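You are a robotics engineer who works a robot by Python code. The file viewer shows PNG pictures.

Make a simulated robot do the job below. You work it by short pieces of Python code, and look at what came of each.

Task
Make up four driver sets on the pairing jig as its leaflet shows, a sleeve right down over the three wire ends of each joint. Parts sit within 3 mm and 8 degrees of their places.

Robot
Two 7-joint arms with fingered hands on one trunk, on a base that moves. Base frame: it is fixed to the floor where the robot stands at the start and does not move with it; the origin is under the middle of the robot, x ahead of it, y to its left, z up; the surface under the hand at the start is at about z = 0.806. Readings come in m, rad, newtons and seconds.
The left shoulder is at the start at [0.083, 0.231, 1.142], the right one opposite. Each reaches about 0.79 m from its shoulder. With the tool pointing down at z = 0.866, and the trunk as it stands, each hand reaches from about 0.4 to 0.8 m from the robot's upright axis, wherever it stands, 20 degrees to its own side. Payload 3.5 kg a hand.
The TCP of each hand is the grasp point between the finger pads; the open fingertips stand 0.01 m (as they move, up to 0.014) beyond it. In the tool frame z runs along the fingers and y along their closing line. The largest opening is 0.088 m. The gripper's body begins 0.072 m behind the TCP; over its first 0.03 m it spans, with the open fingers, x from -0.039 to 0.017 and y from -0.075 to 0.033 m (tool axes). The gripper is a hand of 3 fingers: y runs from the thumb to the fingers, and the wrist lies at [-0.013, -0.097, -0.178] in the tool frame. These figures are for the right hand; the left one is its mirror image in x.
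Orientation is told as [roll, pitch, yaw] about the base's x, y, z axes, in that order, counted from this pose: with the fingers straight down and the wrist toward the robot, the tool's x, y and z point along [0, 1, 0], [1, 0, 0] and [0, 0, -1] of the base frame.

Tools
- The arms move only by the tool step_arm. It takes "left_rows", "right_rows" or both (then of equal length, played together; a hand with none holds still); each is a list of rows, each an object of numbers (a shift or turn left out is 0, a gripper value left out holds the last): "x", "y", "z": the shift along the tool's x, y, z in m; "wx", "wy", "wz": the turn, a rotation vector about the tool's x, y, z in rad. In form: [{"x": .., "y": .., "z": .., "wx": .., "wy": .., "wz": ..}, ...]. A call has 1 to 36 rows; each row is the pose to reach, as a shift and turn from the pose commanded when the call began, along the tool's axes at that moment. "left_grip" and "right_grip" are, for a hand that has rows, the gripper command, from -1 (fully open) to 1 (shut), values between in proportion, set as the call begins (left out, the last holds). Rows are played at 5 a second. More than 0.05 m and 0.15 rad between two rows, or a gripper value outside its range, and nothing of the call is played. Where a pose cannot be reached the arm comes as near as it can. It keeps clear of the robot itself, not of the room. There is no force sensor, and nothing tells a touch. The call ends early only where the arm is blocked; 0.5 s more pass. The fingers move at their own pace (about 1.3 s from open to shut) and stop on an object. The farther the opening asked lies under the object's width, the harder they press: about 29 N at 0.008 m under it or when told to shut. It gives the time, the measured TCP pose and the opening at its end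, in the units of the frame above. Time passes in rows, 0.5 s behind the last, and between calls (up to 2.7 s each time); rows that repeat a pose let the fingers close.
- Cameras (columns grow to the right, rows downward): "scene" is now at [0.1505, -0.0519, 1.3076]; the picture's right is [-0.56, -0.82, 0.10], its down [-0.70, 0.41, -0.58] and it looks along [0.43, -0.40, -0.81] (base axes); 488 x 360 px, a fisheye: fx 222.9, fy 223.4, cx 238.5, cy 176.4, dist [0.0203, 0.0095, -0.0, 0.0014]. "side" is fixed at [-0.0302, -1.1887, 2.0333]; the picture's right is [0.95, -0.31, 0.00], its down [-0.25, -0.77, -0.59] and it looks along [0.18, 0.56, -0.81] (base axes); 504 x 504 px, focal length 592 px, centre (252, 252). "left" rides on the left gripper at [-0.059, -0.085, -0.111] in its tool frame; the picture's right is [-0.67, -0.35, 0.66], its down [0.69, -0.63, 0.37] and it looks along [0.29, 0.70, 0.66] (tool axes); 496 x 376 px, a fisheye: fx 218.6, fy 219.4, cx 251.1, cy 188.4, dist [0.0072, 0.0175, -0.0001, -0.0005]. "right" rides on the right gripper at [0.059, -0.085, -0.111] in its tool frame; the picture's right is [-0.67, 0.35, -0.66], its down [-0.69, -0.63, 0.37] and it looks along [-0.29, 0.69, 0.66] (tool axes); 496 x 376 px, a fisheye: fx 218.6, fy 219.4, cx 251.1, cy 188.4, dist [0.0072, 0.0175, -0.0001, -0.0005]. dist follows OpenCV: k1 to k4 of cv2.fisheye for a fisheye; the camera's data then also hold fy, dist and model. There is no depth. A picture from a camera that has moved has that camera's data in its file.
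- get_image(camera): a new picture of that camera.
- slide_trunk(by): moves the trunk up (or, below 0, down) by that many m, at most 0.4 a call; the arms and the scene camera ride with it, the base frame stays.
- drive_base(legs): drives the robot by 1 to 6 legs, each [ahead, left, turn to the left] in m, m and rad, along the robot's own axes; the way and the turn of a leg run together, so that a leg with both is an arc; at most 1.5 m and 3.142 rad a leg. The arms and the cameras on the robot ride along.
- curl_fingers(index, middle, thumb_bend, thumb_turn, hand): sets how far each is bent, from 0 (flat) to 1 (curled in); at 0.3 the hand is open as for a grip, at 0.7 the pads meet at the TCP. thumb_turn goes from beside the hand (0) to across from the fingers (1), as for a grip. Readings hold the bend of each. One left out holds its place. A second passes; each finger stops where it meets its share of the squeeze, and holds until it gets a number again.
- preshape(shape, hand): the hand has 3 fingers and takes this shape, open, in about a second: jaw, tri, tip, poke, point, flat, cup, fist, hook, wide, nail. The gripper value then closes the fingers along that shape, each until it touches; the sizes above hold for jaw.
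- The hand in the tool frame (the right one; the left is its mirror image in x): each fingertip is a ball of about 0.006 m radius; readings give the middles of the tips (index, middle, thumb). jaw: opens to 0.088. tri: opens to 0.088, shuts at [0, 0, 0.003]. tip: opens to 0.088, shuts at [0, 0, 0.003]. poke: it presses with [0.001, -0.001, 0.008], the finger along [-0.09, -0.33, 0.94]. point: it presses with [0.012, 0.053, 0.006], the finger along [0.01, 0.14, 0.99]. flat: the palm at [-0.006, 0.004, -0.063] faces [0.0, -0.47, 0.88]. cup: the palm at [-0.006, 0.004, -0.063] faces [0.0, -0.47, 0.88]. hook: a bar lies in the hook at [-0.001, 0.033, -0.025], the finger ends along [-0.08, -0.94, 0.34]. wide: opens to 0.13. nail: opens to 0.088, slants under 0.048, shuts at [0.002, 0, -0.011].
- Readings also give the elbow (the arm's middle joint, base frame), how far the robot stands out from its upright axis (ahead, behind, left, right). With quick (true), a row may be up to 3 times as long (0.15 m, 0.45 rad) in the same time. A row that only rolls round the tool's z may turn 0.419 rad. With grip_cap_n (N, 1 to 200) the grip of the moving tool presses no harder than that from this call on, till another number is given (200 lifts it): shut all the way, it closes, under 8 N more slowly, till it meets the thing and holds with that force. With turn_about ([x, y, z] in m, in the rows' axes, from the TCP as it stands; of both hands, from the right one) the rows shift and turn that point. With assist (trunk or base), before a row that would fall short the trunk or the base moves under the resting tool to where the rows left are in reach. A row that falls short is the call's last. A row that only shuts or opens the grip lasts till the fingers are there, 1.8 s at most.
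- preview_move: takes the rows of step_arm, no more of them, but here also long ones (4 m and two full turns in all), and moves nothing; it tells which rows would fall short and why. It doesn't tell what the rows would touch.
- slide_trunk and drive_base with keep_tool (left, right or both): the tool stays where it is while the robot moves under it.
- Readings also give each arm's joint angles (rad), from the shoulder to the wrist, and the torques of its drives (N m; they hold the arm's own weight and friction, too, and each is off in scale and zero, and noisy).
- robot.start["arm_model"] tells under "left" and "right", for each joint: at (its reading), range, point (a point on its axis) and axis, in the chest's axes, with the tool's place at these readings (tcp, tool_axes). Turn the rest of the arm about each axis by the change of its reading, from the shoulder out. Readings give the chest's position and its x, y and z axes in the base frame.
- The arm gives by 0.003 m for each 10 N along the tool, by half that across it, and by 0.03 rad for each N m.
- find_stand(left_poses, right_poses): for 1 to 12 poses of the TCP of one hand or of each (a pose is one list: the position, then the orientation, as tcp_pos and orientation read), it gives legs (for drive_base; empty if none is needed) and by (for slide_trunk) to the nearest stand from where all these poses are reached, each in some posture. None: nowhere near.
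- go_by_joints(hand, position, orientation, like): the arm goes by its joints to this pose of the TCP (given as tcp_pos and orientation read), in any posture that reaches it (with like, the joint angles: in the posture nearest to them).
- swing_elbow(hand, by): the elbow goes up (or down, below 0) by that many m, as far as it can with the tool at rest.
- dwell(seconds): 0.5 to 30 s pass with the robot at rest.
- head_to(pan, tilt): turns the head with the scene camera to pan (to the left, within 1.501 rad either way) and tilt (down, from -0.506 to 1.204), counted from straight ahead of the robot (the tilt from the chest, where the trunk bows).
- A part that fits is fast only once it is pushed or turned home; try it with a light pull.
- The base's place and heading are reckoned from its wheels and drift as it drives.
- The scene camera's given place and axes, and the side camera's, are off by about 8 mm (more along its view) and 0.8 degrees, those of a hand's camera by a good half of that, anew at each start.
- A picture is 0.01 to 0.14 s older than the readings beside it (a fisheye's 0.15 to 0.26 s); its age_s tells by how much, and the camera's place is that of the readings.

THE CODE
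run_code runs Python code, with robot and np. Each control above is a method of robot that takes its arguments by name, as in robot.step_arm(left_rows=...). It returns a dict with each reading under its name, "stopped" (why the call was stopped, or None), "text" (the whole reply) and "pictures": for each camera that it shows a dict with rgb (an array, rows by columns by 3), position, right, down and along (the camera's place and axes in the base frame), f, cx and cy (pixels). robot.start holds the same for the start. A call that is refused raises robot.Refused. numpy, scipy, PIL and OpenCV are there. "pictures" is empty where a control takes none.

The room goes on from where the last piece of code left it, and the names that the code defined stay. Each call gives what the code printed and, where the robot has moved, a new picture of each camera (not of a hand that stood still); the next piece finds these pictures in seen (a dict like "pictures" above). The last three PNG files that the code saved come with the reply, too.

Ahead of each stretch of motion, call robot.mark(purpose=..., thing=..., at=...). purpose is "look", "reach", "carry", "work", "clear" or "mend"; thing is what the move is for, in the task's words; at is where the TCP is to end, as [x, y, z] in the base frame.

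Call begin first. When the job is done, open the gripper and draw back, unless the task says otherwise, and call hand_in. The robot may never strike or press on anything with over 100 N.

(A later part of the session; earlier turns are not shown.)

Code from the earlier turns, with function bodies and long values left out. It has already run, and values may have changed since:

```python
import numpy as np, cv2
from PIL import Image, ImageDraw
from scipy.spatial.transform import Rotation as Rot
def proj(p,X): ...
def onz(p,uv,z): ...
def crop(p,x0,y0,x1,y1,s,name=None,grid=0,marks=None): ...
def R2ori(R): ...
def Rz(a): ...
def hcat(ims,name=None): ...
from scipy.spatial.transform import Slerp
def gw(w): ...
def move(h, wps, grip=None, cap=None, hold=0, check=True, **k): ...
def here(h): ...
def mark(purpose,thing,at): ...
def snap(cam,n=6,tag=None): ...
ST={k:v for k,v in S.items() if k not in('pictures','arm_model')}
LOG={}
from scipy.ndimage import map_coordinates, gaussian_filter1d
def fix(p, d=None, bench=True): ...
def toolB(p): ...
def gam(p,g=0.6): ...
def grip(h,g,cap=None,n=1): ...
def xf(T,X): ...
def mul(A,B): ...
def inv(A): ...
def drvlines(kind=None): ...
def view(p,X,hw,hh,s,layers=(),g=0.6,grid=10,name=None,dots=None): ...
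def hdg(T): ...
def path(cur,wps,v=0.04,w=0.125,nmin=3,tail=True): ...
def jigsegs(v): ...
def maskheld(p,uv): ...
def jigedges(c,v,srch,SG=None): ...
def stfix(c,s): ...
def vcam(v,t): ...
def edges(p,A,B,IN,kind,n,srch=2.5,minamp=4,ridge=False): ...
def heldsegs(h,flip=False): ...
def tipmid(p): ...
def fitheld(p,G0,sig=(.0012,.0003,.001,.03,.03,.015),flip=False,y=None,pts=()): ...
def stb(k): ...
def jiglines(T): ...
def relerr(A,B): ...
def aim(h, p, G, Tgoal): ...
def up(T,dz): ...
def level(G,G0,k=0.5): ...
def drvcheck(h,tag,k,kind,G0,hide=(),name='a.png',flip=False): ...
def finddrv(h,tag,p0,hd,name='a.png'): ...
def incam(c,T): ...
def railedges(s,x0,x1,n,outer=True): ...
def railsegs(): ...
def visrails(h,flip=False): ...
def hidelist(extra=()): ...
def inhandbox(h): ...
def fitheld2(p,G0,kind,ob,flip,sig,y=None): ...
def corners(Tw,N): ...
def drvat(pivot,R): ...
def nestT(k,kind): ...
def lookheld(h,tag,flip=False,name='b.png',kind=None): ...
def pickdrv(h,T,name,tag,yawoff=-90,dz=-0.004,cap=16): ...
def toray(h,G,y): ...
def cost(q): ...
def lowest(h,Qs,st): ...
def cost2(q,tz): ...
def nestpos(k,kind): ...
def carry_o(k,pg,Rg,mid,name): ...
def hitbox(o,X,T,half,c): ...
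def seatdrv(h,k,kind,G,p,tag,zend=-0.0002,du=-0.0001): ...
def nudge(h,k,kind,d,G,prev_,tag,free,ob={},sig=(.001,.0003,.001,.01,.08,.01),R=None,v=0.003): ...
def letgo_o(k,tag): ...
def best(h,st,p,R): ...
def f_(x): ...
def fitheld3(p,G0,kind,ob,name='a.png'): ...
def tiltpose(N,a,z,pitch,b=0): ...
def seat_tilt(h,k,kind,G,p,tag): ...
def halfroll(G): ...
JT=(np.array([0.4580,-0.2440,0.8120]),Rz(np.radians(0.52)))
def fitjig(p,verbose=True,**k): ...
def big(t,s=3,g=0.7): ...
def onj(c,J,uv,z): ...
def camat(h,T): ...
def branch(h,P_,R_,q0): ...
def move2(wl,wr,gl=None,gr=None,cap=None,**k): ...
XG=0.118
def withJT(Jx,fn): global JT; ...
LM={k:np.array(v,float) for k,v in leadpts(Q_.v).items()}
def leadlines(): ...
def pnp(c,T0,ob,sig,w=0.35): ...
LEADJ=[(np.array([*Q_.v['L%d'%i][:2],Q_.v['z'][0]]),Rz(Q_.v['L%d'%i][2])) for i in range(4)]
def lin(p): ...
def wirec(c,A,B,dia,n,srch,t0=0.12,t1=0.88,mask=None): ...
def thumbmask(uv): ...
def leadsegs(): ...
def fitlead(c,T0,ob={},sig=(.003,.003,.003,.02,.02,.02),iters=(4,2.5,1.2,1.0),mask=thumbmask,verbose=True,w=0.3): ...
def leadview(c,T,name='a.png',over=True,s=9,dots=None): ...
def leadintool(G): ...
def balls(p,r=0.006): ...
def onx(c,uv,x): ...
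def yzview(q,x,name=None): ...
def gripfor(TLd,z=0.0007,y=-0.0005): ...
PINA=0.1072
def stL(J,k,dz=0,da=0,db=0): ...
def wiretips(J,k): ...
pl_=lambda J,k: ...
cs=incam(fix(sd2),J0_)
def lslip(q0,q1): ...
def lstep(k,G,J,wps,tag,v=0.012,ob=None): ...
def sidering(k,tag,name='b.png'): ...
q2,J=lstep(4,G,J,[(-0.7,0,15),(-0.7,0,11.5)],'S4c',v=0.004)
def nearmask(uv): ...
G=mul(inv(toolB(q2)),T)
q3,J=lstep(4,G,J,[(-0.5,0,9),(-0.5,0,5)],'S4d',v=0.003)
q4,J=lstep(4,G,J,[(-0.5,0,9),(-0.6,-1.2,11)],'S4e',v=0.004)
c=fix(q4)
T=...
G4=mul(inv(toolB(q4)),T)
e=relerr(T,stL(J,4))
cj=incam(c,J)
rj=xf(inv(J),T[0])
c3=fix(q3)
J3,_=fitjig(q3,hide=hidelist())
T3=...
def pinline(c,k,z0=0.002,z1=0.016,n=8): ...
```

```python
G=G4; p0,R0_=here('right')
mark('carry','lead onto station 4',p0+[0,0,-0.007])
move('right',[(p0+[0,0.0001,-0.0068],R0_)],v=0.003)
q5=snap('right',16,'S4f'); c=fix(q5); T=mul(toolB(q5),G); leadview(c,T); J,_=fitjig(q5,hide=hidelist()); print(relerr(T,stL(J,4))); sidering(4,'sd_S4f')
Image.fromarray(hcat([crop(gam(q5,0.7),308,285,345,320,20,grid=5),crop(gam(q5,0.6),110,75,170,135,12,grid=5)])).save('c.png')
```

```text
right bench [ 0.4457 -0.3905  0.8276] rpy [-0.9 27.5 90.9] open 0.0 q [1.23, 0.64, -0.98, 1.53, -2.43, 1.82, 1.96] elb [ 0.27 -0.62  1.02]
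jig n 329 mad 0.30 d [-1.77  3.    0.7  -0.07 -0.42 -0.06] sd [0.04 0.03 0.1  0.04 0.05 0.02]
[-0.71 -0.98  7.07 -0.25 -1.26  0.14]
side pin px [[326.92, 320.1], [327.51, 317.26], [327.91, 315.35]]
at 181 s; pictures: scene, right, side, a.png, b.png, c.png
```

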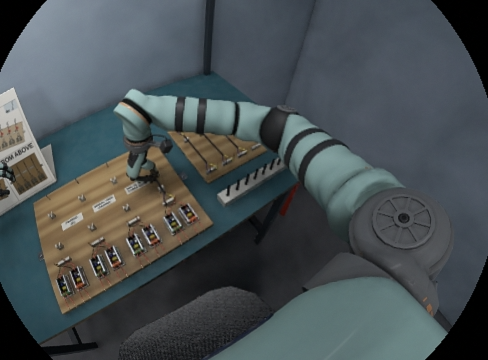

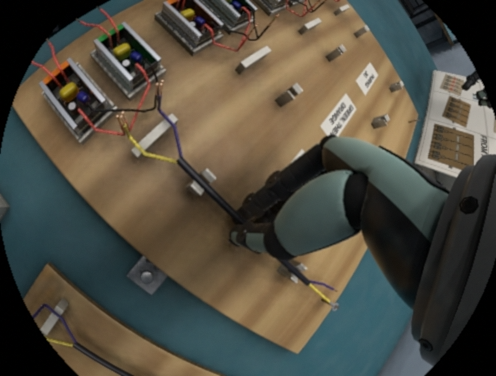

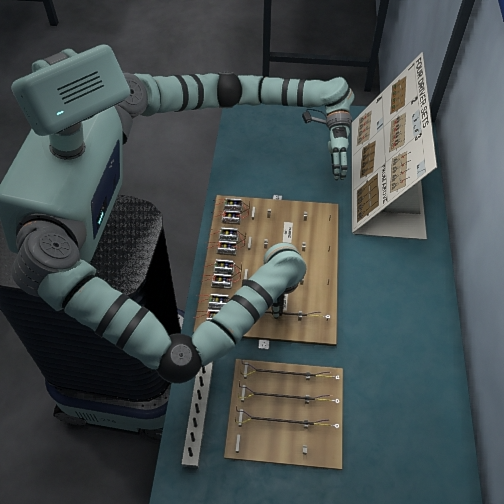

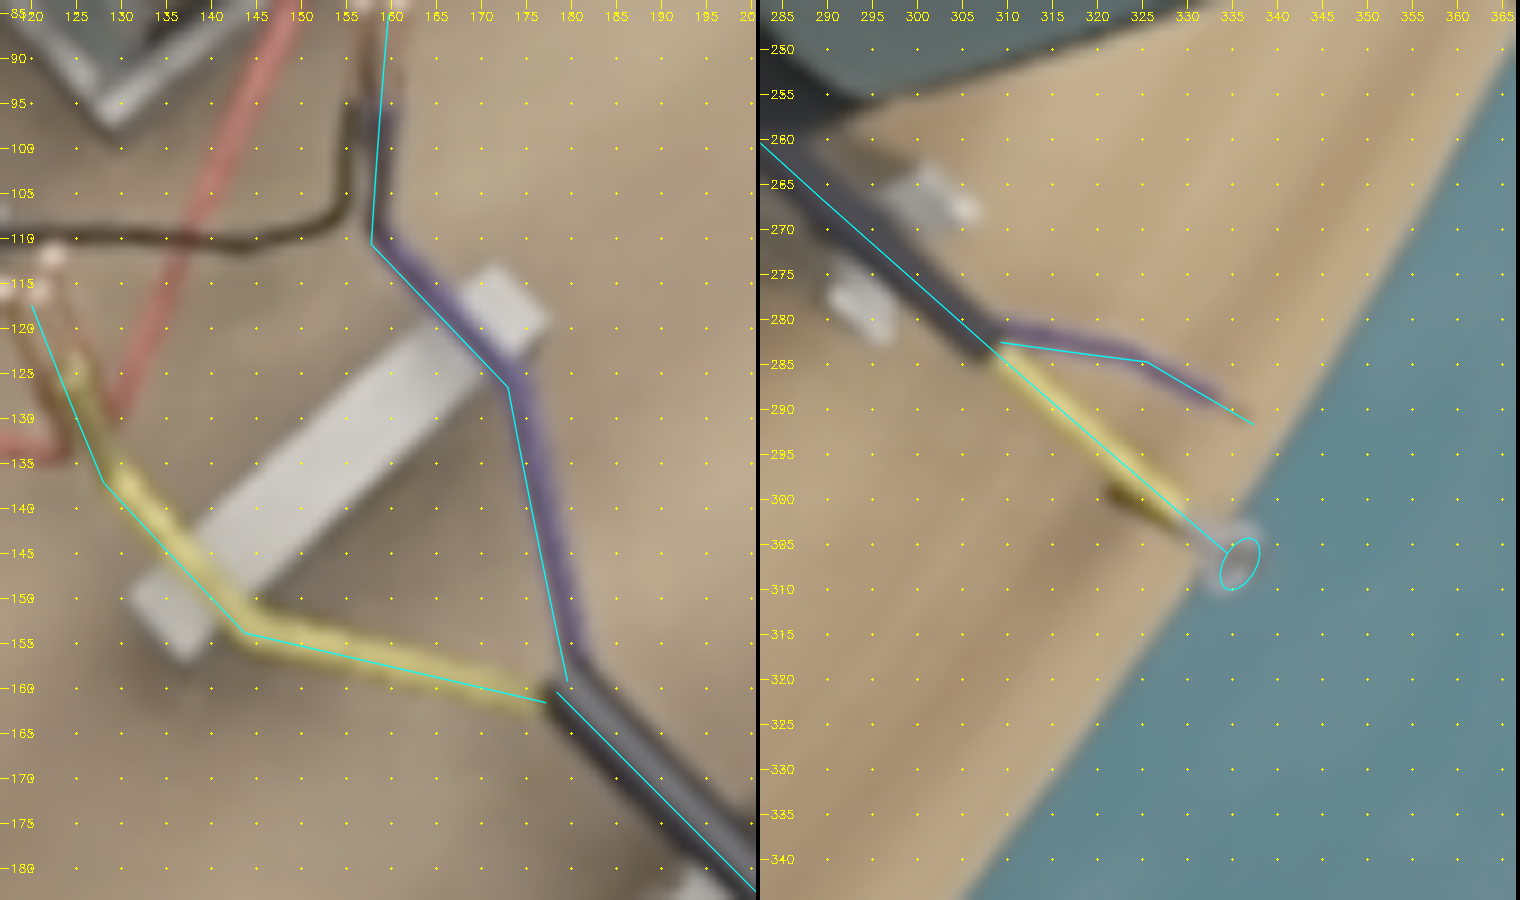

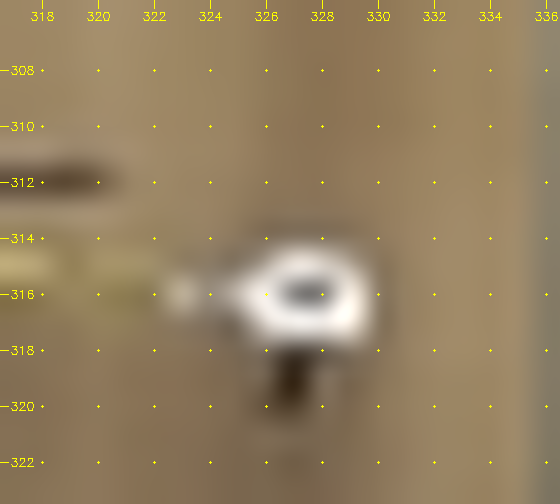

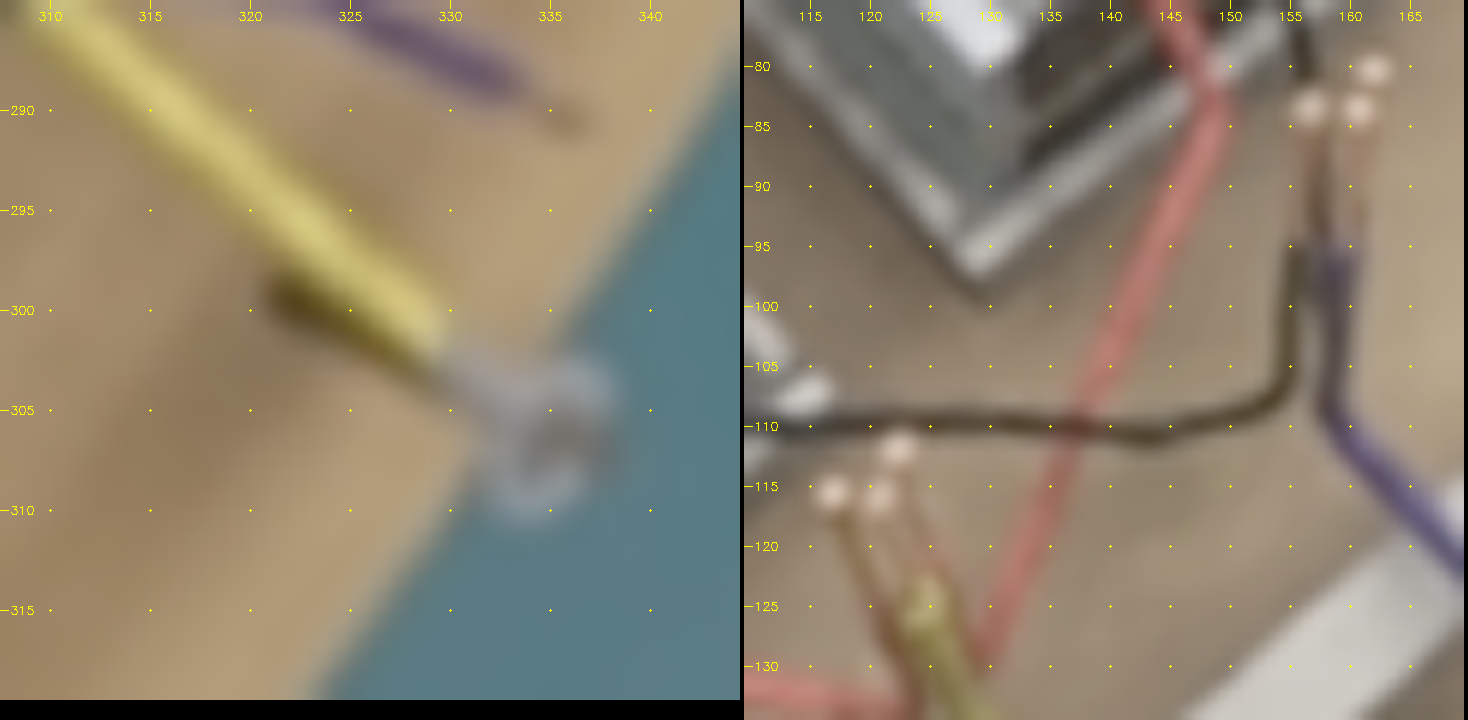

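```python
T,uv=fitlead(c,mul(toolB(q5),G),{'ring':(335,306.3),'yt':(120.7,115.8),'pt':(160.7,83.6)},sig=(.001,.001,.001,.05,.03,.02),iters=(1.5,1),mask=nearmask,w=0.25)
G5=mul(inv(toolB(q5)),T); leadintool(G5); print(relerr(T,stL(J,4)))
print({k:(xf(inv(J),xf(T,X))*1e3).round(1).tolist() for k,X in dict(ring=LM['ring'],fork2=(-0.065,0,0),grip=(-XG,0,0),fork1=(-0.162,0,0),pb=LM['pb'],yb=LM['yb'],pt=LM['pt']).items()})
print('tips',(xf(inv(J),xf(toolB(q5),ST['right_fingertips']))*1e3).round(1).tolist())
print(np.round(np.array(q5['st']['right_joint torques'])-q4['st']['right_joint torques'],1))
```

```text
lead n 29 rms/sig 0.96 d [-0.08  0.39  0.23 -0.01  0.67 -0.05] sd [0.14 0.08 0.29 0.26 0.2  0.05] {'ring': [0.1, 0.1], 'yt': [0.1, 0.3], 'pt': [0.2, -0.0]}
grip point in tool [-0.27 -3.56 -3.01] turn [-27.13  -0.05   0.78] ring [-118.26   -5.12   -2.74]
[-0.77 -0.69  5.93 -0.25 -0.59  0.09]
{'ring': [106.4, -150.9, 19.4], 'fork2': [41.4, -151.0, 18.8], 'grip': [-11.6, -151.1, 18.2], 'fork1': [-55.6, -151.2, 17.8], 'pb': [-103.2, -139.3, 17.2], 'yb': [-103.2, -163.1, 17.3], 'pt': [-103.5, -139.2, 49.1]}
tips [[-17.5, -148.4, 8.7], [-2.9, -146.9, 9.7], [-13.1, -157.6, 14.7]]
[-0.7 -0.2  0.1  0.  -0.2 -0.2  0. ]
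at 181 s; pictures: none, as the robot has not moved
```

```python
p0,R0_=here('right')
mark('clear','lead on station 4',p0+[0,0,0.03])
grip('right',gw(0.009))
q6=snap('right',16,'S4g')
move('right',[(p0+[0,0,0.030],R0_)],v=0.015)
q7=snap('right',16,'S4h'); c=fix(q7); J,_=fitjig(q7,hide=hidelist()); leadview(c,stL(J,4,dz=0.0013)); sidering(4,'sd_S4h')
Image.fromarray(hcat([crop(gam(q6,0.7),308,285,345,320,20,grid=5),crop(gam(q6,0.6),110,70,170,130,12,grid=5)])).save('c.png')
```

```text
right bench [ 0.4459 -0.3907  0.8277] rpy [-0.9 27.5 90.9] open 0.0095 q [1.23, 0.64, -0.98, 1.53, -2.43, 1.82, 1.96] elb [ 0.27 -0.62  1.02]
[[0.0056, 0.0118, 0.0029], [-0.0093, 0.0097, 0.0034], [0.0007, -0.0124, 0.0023]]
right bench [ 0.4452 -0.3907  0.8567] rpy [-0.9 27.5 90.7] open 0.0086 q [1.27, 0.66, -0.96, 1.57, -2.42, 1.9, 1.94] elb [ 0.27 -0.62  1.03]
jig n 331 mad 0.27 d [-2.15  3.13 -1.   -0.1  -0.45 -0.17] sd [0.05 0.04 0.13 0.04 0.06 0.02]
side pin px [[326.92, 320.1], [327.51, 317.26], [327.91, 315.35]]
at 184 s; pictures: scene, right, side, a.png, b.png, c.png
```

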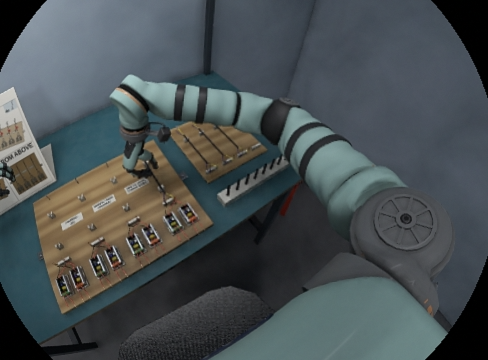

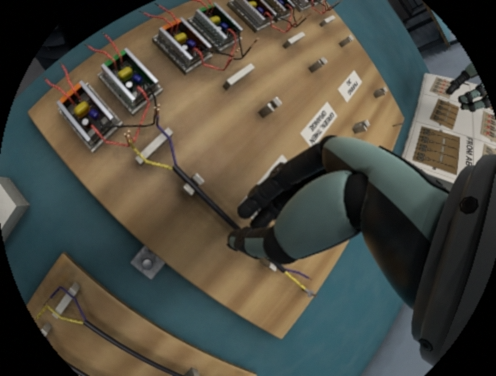

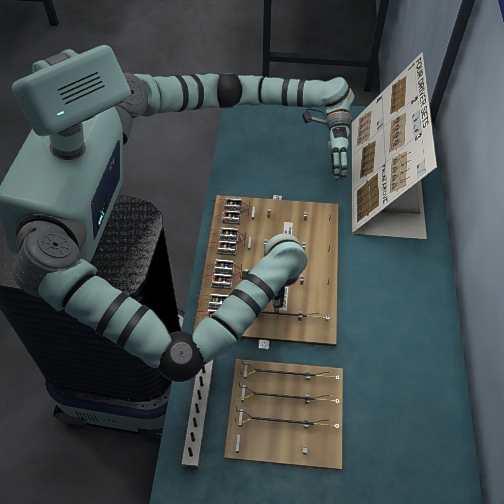

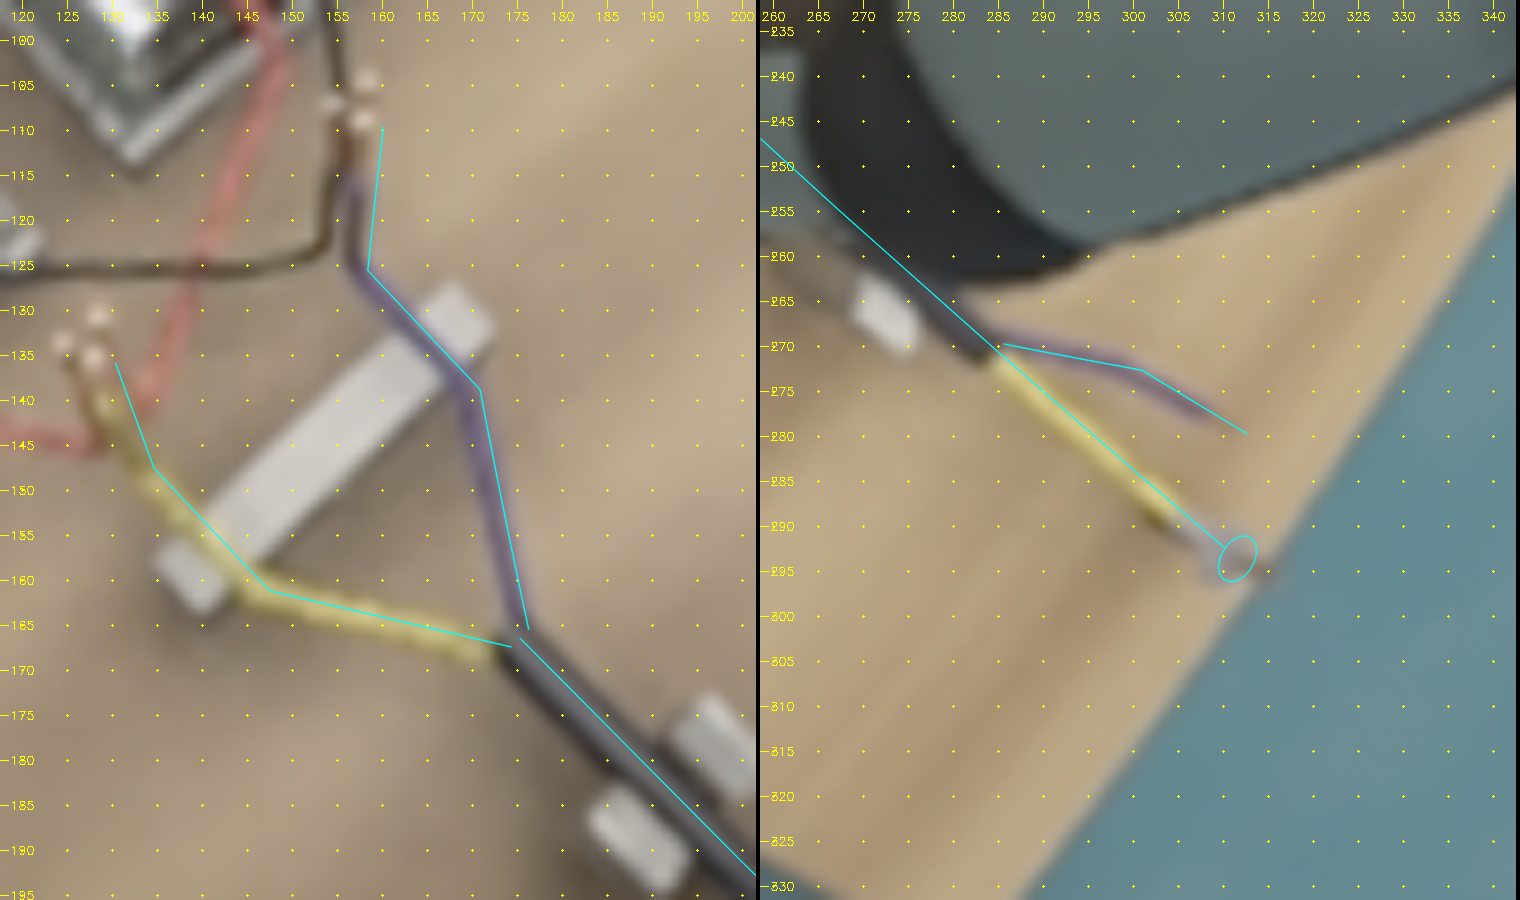

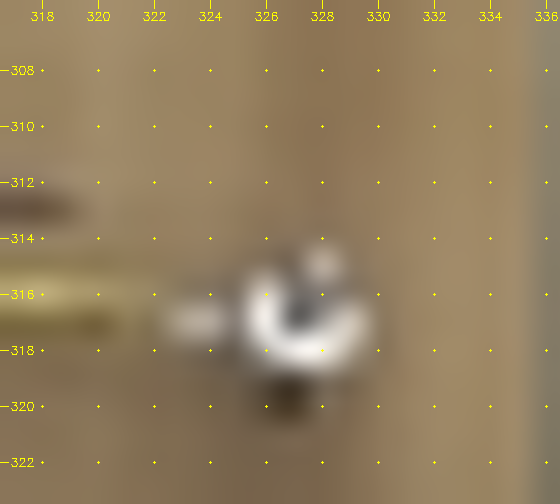

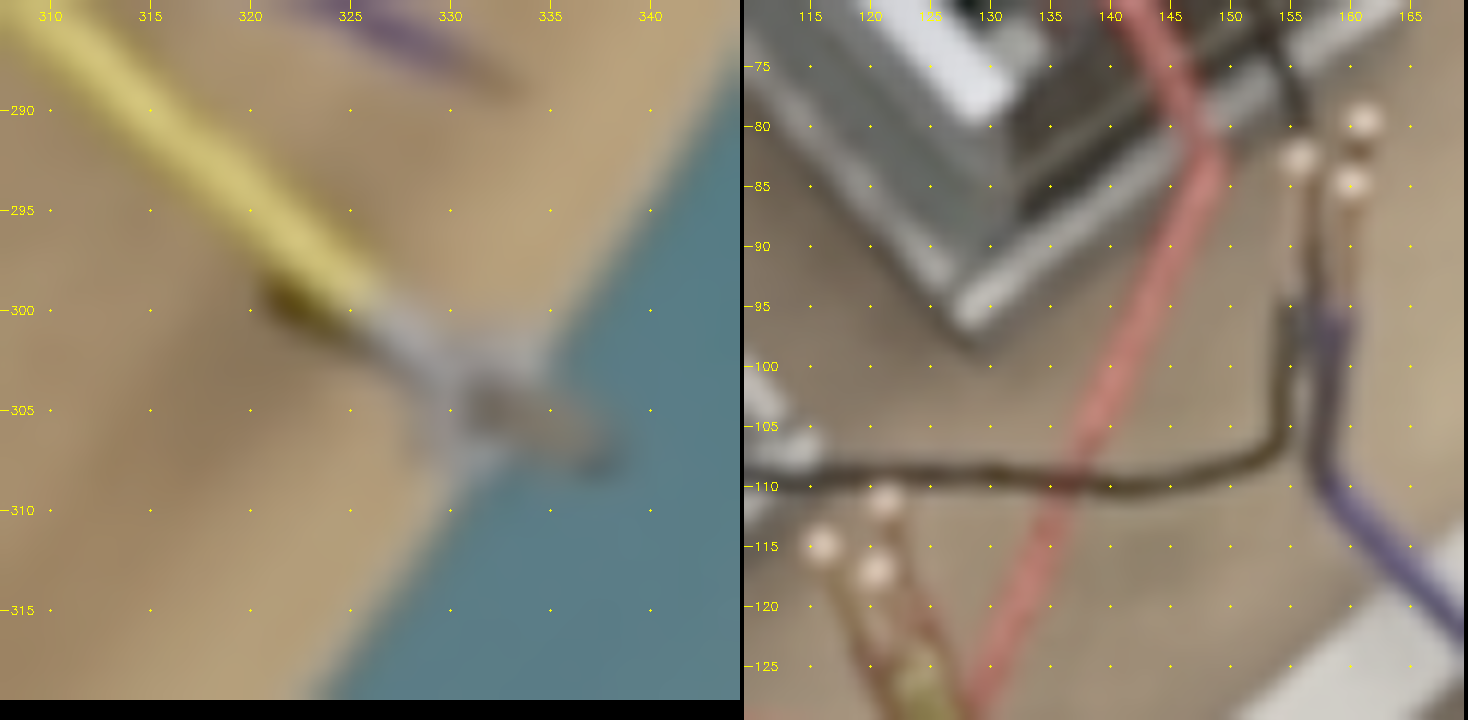

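```python
Ts,uv=fitlead(c,stL(J,4,dz=0.0013),{'ring':(310.5,293),'yt':(128,135.2),'pt':(157.9,108.8)},sig=(.002,.002,.002,.01,.005,.005),iters=(2.5,1.5,1),mask=lambda uv:thumbmask(uv) or (uv[1]<128 and uv[0]<165) or (uv[0]<136 and uv[1]<149),w=0.3); print('seated',relerr(Ts,stL(J,4)))
c6=fix(q6); J6,_=fitjig(q6,hide=hidelist()); cj=incam(c6,J6)
print({k:(onz(cj,np.array(u),0.0467)*1e3).round(2).tolist() for k,u in dict(gk=(161.1,79.5),ok=(155.8,82.6),p=(160.1,84.7),gr=(121.3,111),orr=(116,114.8),y=(120.4,116.9)).items()})
def gripfor(TLd,z=0.0015,y=-0.0024,yaw=-3.0):
    Gw=(np.zeros(3),Rot.from_rotvec([0,0,np.radians(yaw)]).as_matrix()@np.diag([-1,1,-1.]))
    ax=TLd[1][:,0].copy(); ax[2]=0; Rl=Rz(np.arctan2(ax[1],ax[0])); R=Rl@Gw[1].T
    return xf(TLd,(-XG,0,0))-R@np.array([-0.001,y,z]),R
TL=mul(JT,LEADJ[0]); tg=gripfor(TL); print(tg[0],np.degrees(R2ori(tg[1])))
p0,R0_=here('right'); mid=Slerp([0,1],Rot.from_matrix([R0_,tg[1]]))
mark('reach','lead for station 1',tg[0]+[0,0,0.04])
move('right',[(p0+[0.005,-0.03,0.022],mid(0.25).as_matrix()),(tg[0]+[0,0.02,0.052],mid(0.9).as_matrix()),(tg[0]+[0,0,0.04],tg[1])],grip=gw(0.024))
p=snap('right',16,'L1a'); TA,uva=fitlead(fix(p),TL,sig=(.003,.003,.0015,.005,.003,.02),iters=(6,4,2.5,1.2,1)); leadview(fix(p),TA,dots=uva)
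```

```text
lead n 29 rms/sig 0.65 d [-1.13 -0.67  0.11 -0.15  0.21  0.14] sd [0.14 0.1  0.46 0.27 0.23 0.06] {'ring': [0.1, 0.3], 'yt': [0.1, 0.2], 'pt': [0.1, 0.1]}
seated [-1.14 -0.37  0.98 -0.14  0.22  0.14]
jig n 329 mad 0.29 d [-1.88  2.76  1.19 -0.1  -0.43 -0.05] sd [0.04 0.03 0.1  0.04 0.05 0.02]
{'gk': [-105.58, -136.8, 46.7], 'ok': [-105.92, -139.82, 46.7], 'p': [-103.68, -138.98, 46.7], 'gr': [-105.63, -160.87, 46.7], 'orr': [-105.95, -163.78, 46.7], 'y': [-103.72, -162.94, 46.7]}
[ 0.47289107 -0.53605524  0.82265142] [ 0.          0.         87.83179329]
right bench [ 0.4744 -0.5358  0.8624] rpy [ 0.  -0.1 87.9] open 0.0233 q [0.98, 0.93, -0.57, 1.35, -1.95, 1.75, 1.44] elb [ 0.2  -0.71  1.01]
lead n 51 rms/sig 0.86 d [-0.49  0.86  1.86  0.06 -0.01 -0.15] sd [0.2  0.45 0.83 0.28 0.16 0.1 ] {}
at 186 s; pictures: scene, right, side, a.png
```

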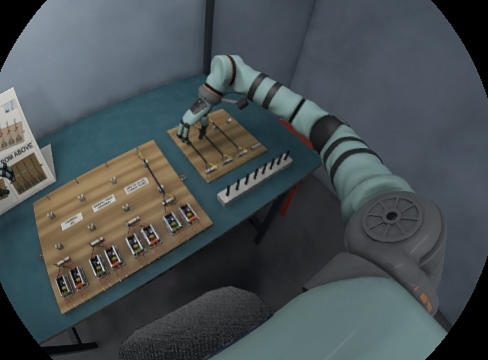

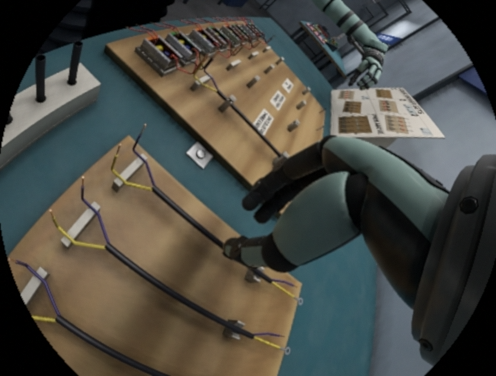

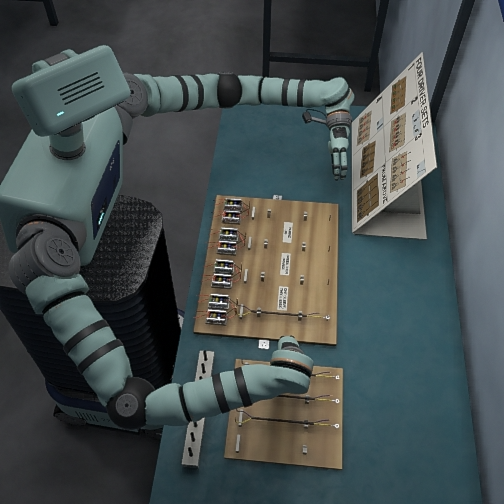

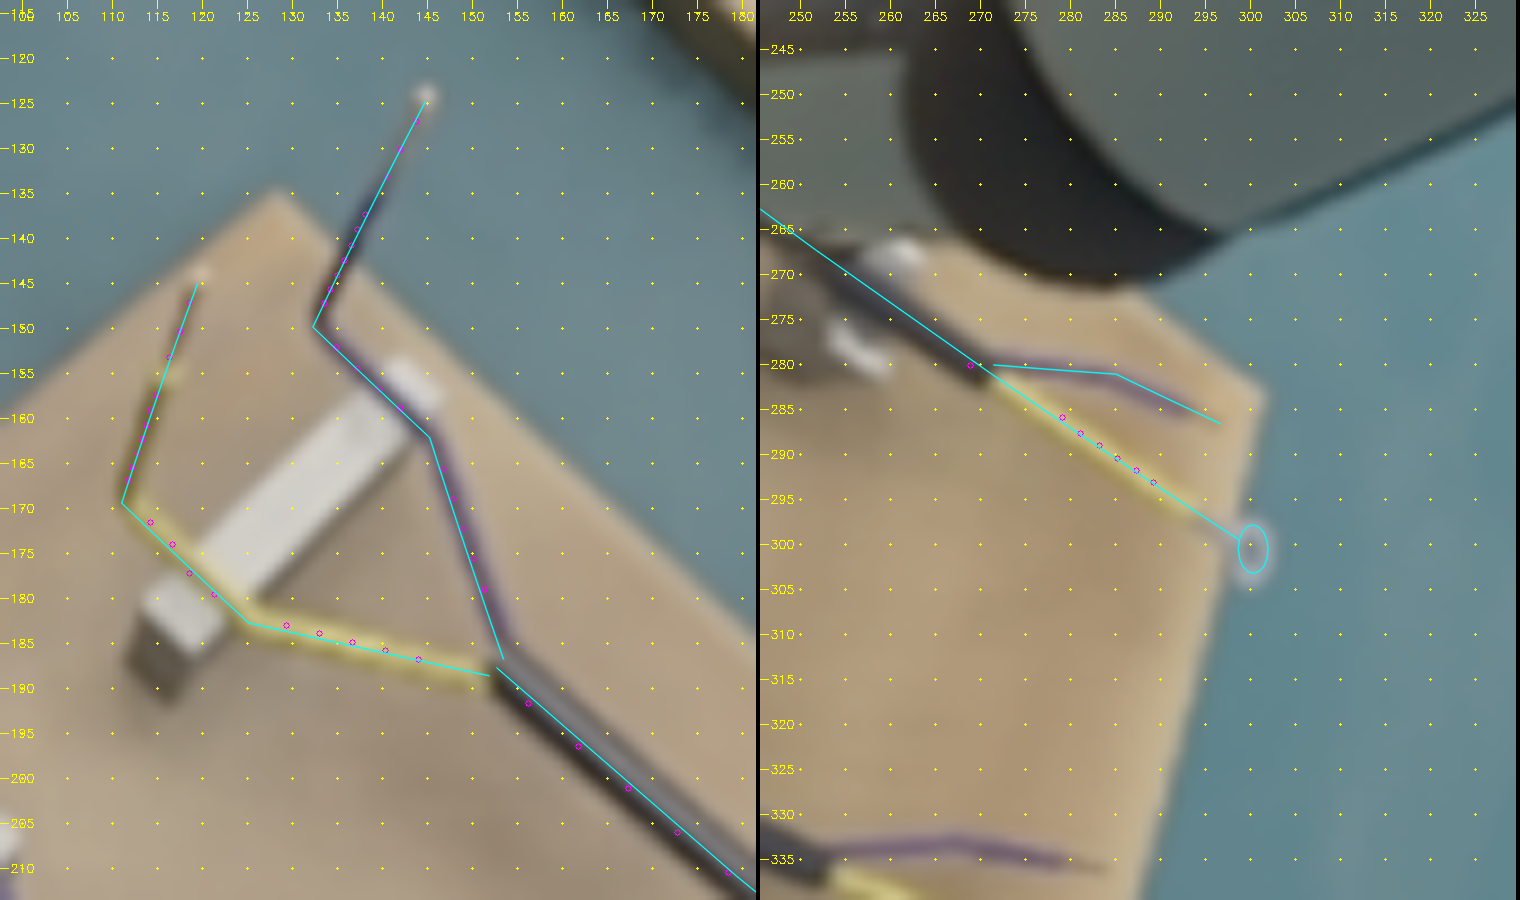

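```python
src='''
def ringpx(c,T):
    u=proj(c,T[0]); im=c['rgb'].astype(np.float32); a=np.linspace(0,2*np.pi,24,endpoint=False); best=None
    P=lambda r:proj(c,xf(T,np.stack([r*np.cos(a),r*np.sin(a),0*a],1)))-u
    R,H,O=P(0.0029),P(0.0006),P(0.0055); B=im[...,2]+0.3*im[...,0]
    for dx in np.arange(-3,3.01,0.1):
        for dy in np.arange(-3,3.01,0.1):
            f=lambda Q:map_coordinates(B,[u[1]+dy+Q[:,1],u[0]+dx+Q[:,0]],order=1).mean(); s=f(R)-0.6*f(H)-0.4*f(O)
            if best is None or s>best[0]: best=(s,u+[dx,dy])
    return best[1],best[0]
def fitleadR(c,T,sig,iters=(5,3,1.5,1),mask=thumbmask,ob={}):
    T1,_=fitlead(c,T,ob,sig=sig,iters=iters,mask=mask,verbose=False); u,s=ringpx(c,T1); print('ring px',u.round(1),round(s,1))
    return fitlead(c,T1,{**ob,'ring':u},sig=sig,iters=(1.2,1),mask=mask,w=0.2)
def picklead(TA,tag,name):
    tg=gripfor(TA); mark('reach',name,tg[0])
    move('right',[(tg[0]+[0,0,0.018],tg[1]),tg],v=0.018)
    p=snap('right',16,tag+'b'); TB,uv=fitleadR(fix(p),TA,(.003,.003,.003,.005,.003,.005)); G=mul(inv(toolB(p)),TB); leadintool(G); g=xf(G,(-XG,0,0))*1e3
    if abs(g[1]+2.4)>1.3 or abs(g[2]-1.5)>0.7:
        move('right',[gripfor(TB)],v=0.003); p=snap('right',16,tag+'b'); TB,uv=fitleadR(fix(p),TB,(.003,.003,.003,.005,.003,.005)); G=mul(inv(toolB(p)),TB); leadintool(G); g=xf(G,(-XG,0,0))*1e3
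        if abs(g[1]+2.4)>1.5 or abs(g[2]-1.4)>1.0: leadview(fix(p),TB,dots=uv); raise RuntimeError('check')
    grip('right',gw(0.0008),cap=6)
    p=snap('right',16,tag+'c'); TC,uv=fitleadR(fix(p),TB,(.002,.002,.002,.3,.02,.03),iters=(7,5,3,1.5,1)); G=mul(inv(toolB(p)),TC); leadintool(G); leadview(fix(p),TC,dots=uv)
    return G
'''
open('lib19.py','w').write(src); exec(compile(src,'lib19.py','exec'))
TA,uva=fitleadR(fix(p),TA,(.003,.003,.0015,.005,.003,.02),iters=(1.5,1))
G=picklead(TA,'L1','lead for station 1')
```

```text
ring px [300.2 300.6] 29.6
lead n 53 rms/sig 0.84 d [-0.07  0.13 -0.23  0.04  0.01 -0.02] sd [0.11 0.18 0.32 0.27 0.15 0.1 ] {'ring': [0.1, -0.1]}
right bench [ 0.4717 -0.535   0.8244] rpy [-0.  -0.1 88. ] open 0.0233 q [0.93, 0.89, -0.59, 1.31, -1.95, 1.69, 1.4] elb [ 0.2 -0.7  1. ]
ring px [331.9 298.6] 31.2
lead n 46 rms/sig 0.84 d [-0.21  0.58 -0.85  0.22  0.11  0.05] sd [0.13 0.22 0.3  0.31 0.15 0.12] {'ring': [0.2, -0.1]}
grip point in tool [-0.9  -2.03  2.13] turn [-0.31  0.08 -2.85] ring [-118.75    3.83    2.28]
right bench [ 0.473  -0.5348  0.8246] rpy [-0.1 -0.2 87.9] open 0.0003 q [0.93, 0.89, -0.59, 1.31, -1.95, 1.69, 1.4] elb [ 0.2 -0.7  1. ]
[[0.0048, 0.0077, 0.0028], [-0.0089, 0.0072, 0.0039], [-0.0007, -0.0051, 0.003]]
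ring px [331.5 302.7] 31.5
lead n 42 rms/sig 0.93 d [ 0.22 -0.14  0.26  0.58  0.13  0.22] sd [0.22 0.33 0.44 0.79 0.28 0.21] {'ring': [0.0, -0.0]}
grip point in tool [-1.07 -2.04  2.  ] turn [-0.09  0.17 -0.73] ring [-119.06   -0.53    2.36]
at 189 s; pictures: scene, right, side, a.png
```

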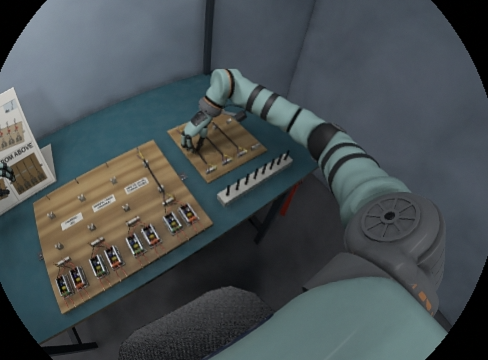

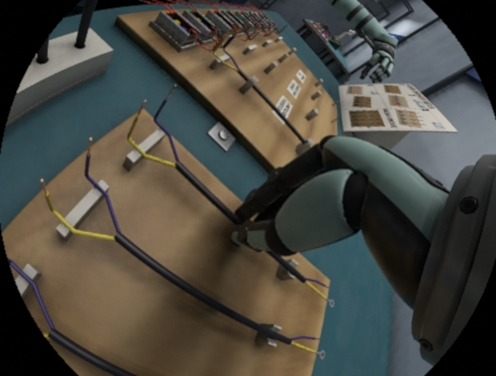

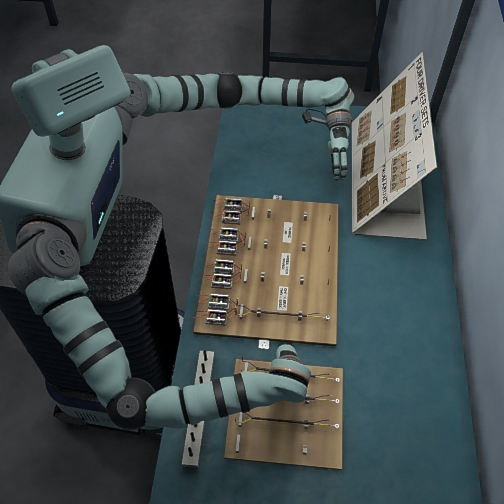

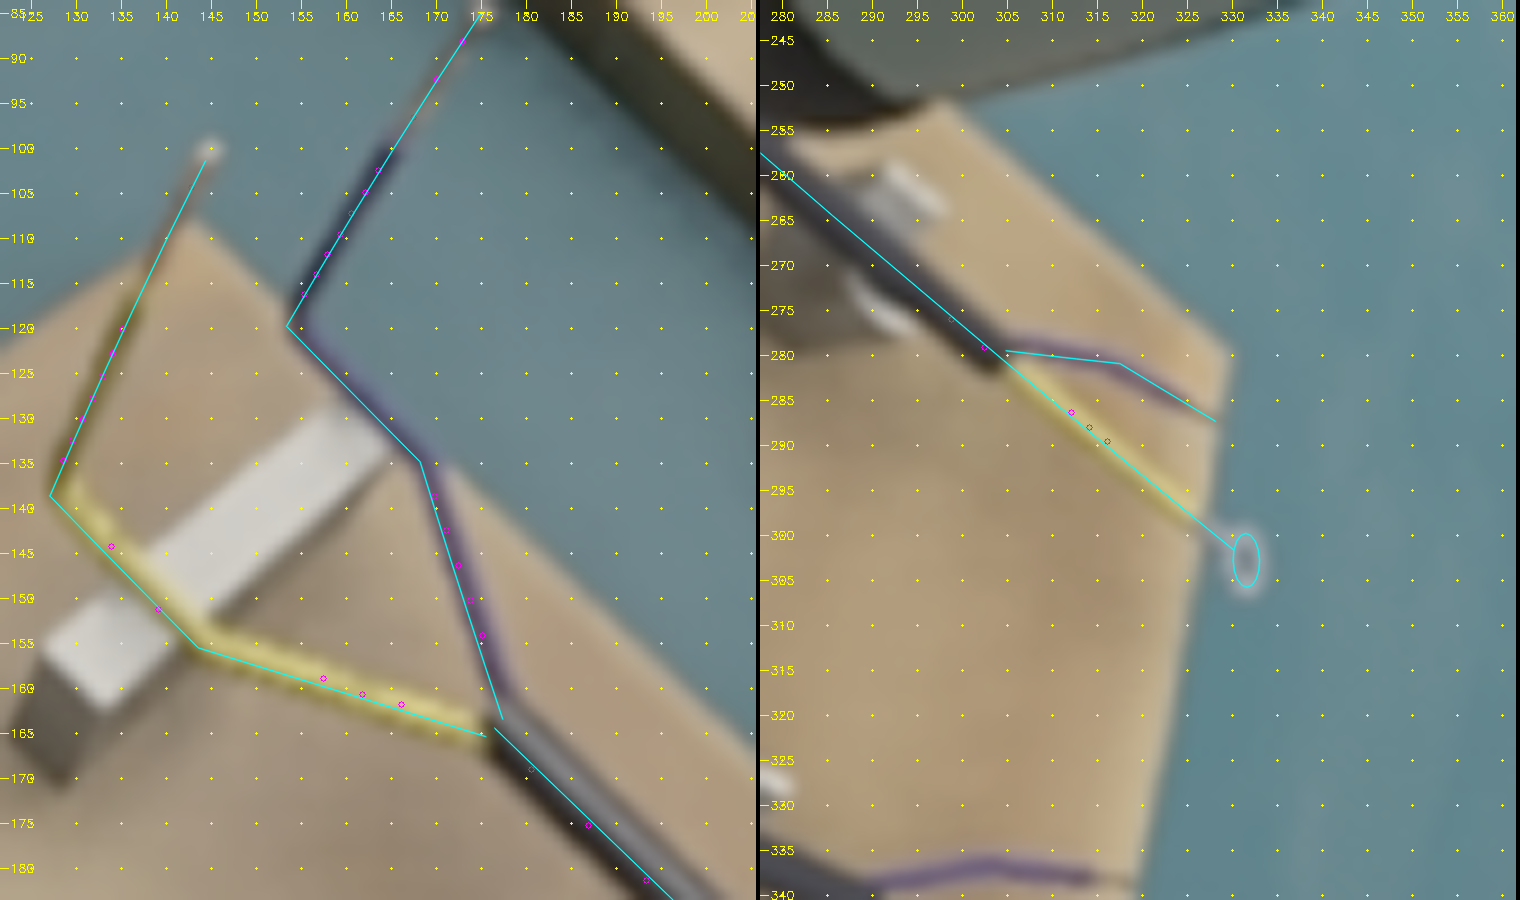

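```python
p0,R0_=here('right'); mark('carry','lead to station 1',xf(stL(JT,1),(-XG,0,0)))
move('right',[(p0+[0,0,0.018],R0_)],v=0.012)
p=snap('right',16,'L1d'); T,uv=fitleadR(fix(p),mul(toolB(p),G),(.002,.002,.002,.3,.03,.03),iters=(7,5,3,1.5,1)); G=mul(inv(toolB(p)),T); leadintool(G); leadview(fix(p),T,dots=uv); print(ST['right_fingertips'])
c,L=balls(p); view(c,np.array([0,0,-0.005]),42,48,9,[(L,(0,255,255)),([xf(G,[(-0.14,0,0),(-0.1,0,0)])],(255,0,255))],g=0.45,grid=10,name='b.png')
```

```text
right bench [ 0.4733 -0.5358  0.8432] rpy [ 0.  -0.1 88. ] open 0.0003 q [0.94, 0.9, -0.56, 1.33, -1.98, 1.74, 1.41] elb [ 0.2  -0.71  1.  ]
ring px [313.7 295. ] 10.0
lead n 8 rms/sig 1.25 d [ 0.29 -0.12  0.65 -4.45  0.06  0.53] sd [0.43 1.12 1.01 8.57 0.58 1.05] {'ring': [0.1, -0.2]}
grip point in tool [ 0.56 -3.45  1.9 ] turn [47.09  7.05 -9.41] ring [-115.1     8.08   22.24]
[[0.0061, 0.0078, 0.0042], [-0.0098, 0.0064, 0.0036], [0.0011, -0.0052, 0.0029]]
at 190 s; pictures: scene, right, side, a.png, b.png
```

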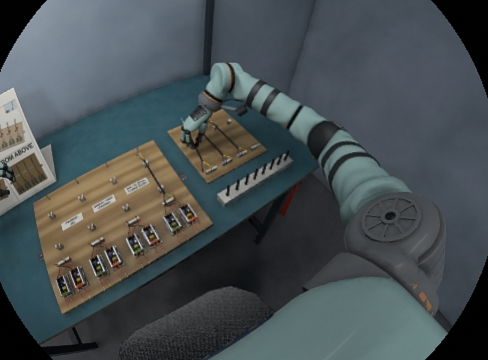

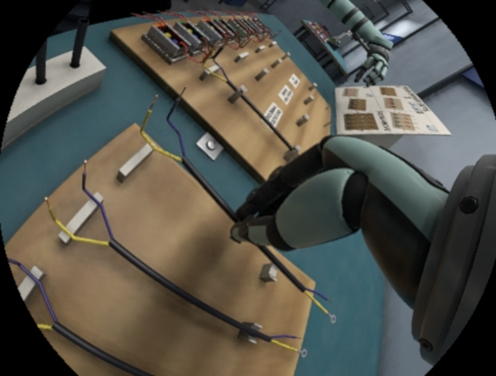

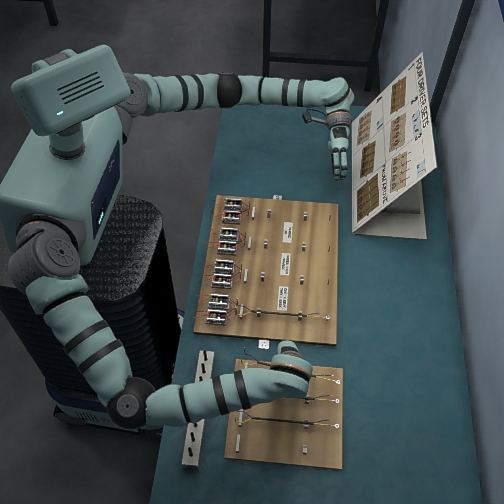

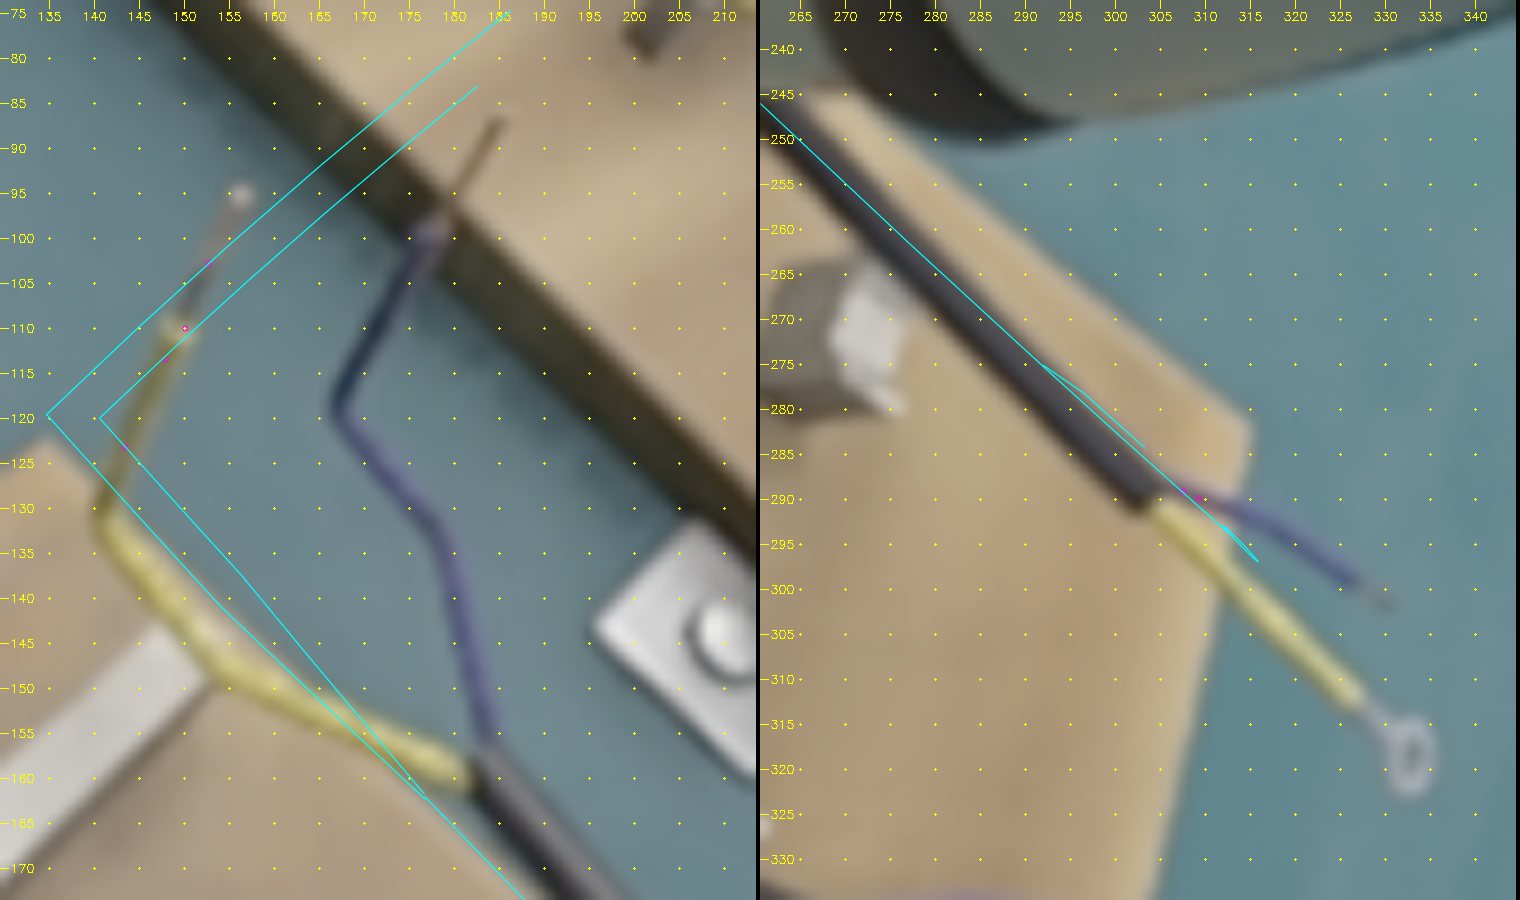

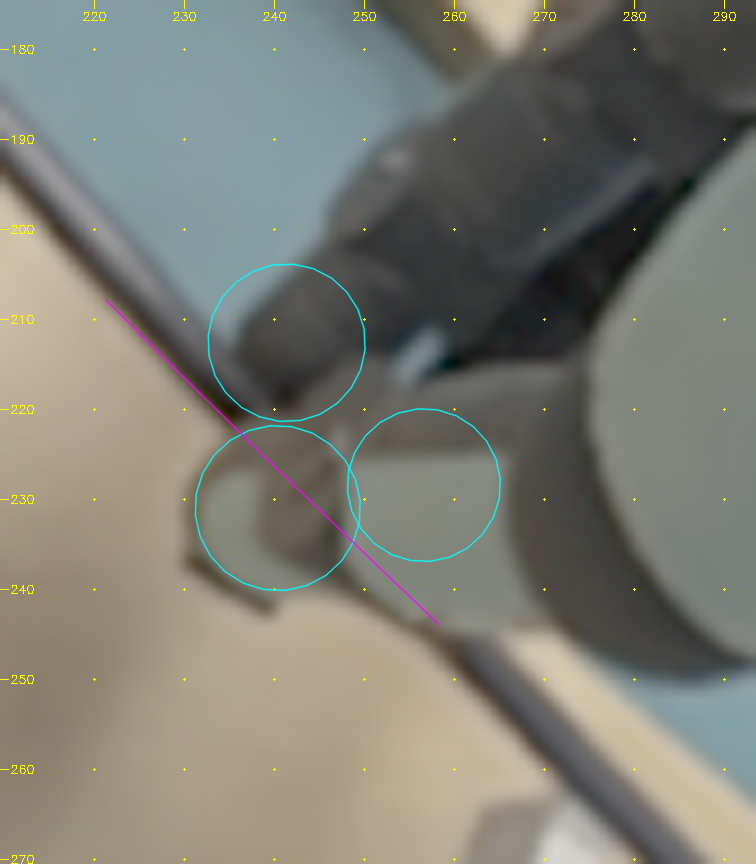

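```python
ob=dict(yt=(156.2,95.3),pt=(185,87),yb=(141,131.5),pb=(167.2,119.2),pe=(178.6,133.3),ye=(153.7,148),sh0=(182.7,158.3),ring=(332.9,318.5),sh1=(303.8,290))
Gn=(np.array([-0.119,0,0.002]),np.diag([-1,1,-1.]))
T=pnp(fix(p),mul(toolB(p),Gn),ob,(.003,.005,.005,1,.2,.2))
T,uv=fitleadR(fix(p),T,(.002,.002,.002,.1,.03,.03),iters=(1.5,1)); G=mul(inv(toolB(p)),T); leadintool(G); leadview(fix(p),T,dots=uv); print(ST['right_bend'])
```

```text
res [[-0.1, 0.6], [0.4, -0.1], [-0.1, -0.1], [-0.3, 0.1], [0.1, -0.0], [-0.2, -1.0], [0.1, 0.5], [0.2, 0.2], [-0.2, -0.3]] d [-0.63 -0.1  -2.16  0.23 -3.99 -8.72] sd [0.22 0.28 0.26 0.41 0.25 0.23]
ring px [333.  318.4] 34.3
lead n 43 rms/sig 1.01 d [ 0.05 -0.09  0.12 -0.05  0.05  0.04] sd [0.28 0.37 0.4  0.54 0.32 0.24] {'ring': [-0.0, 0.0]}
grip point in tool [-0.66 -0.7   3.71] turn [ 0.13 -3.48  8.17] ring [-117.25  -17.46   -3.44]
[0.68, 0.7, 0.7, 1.0]
at 190 s; pictures: a.png
```

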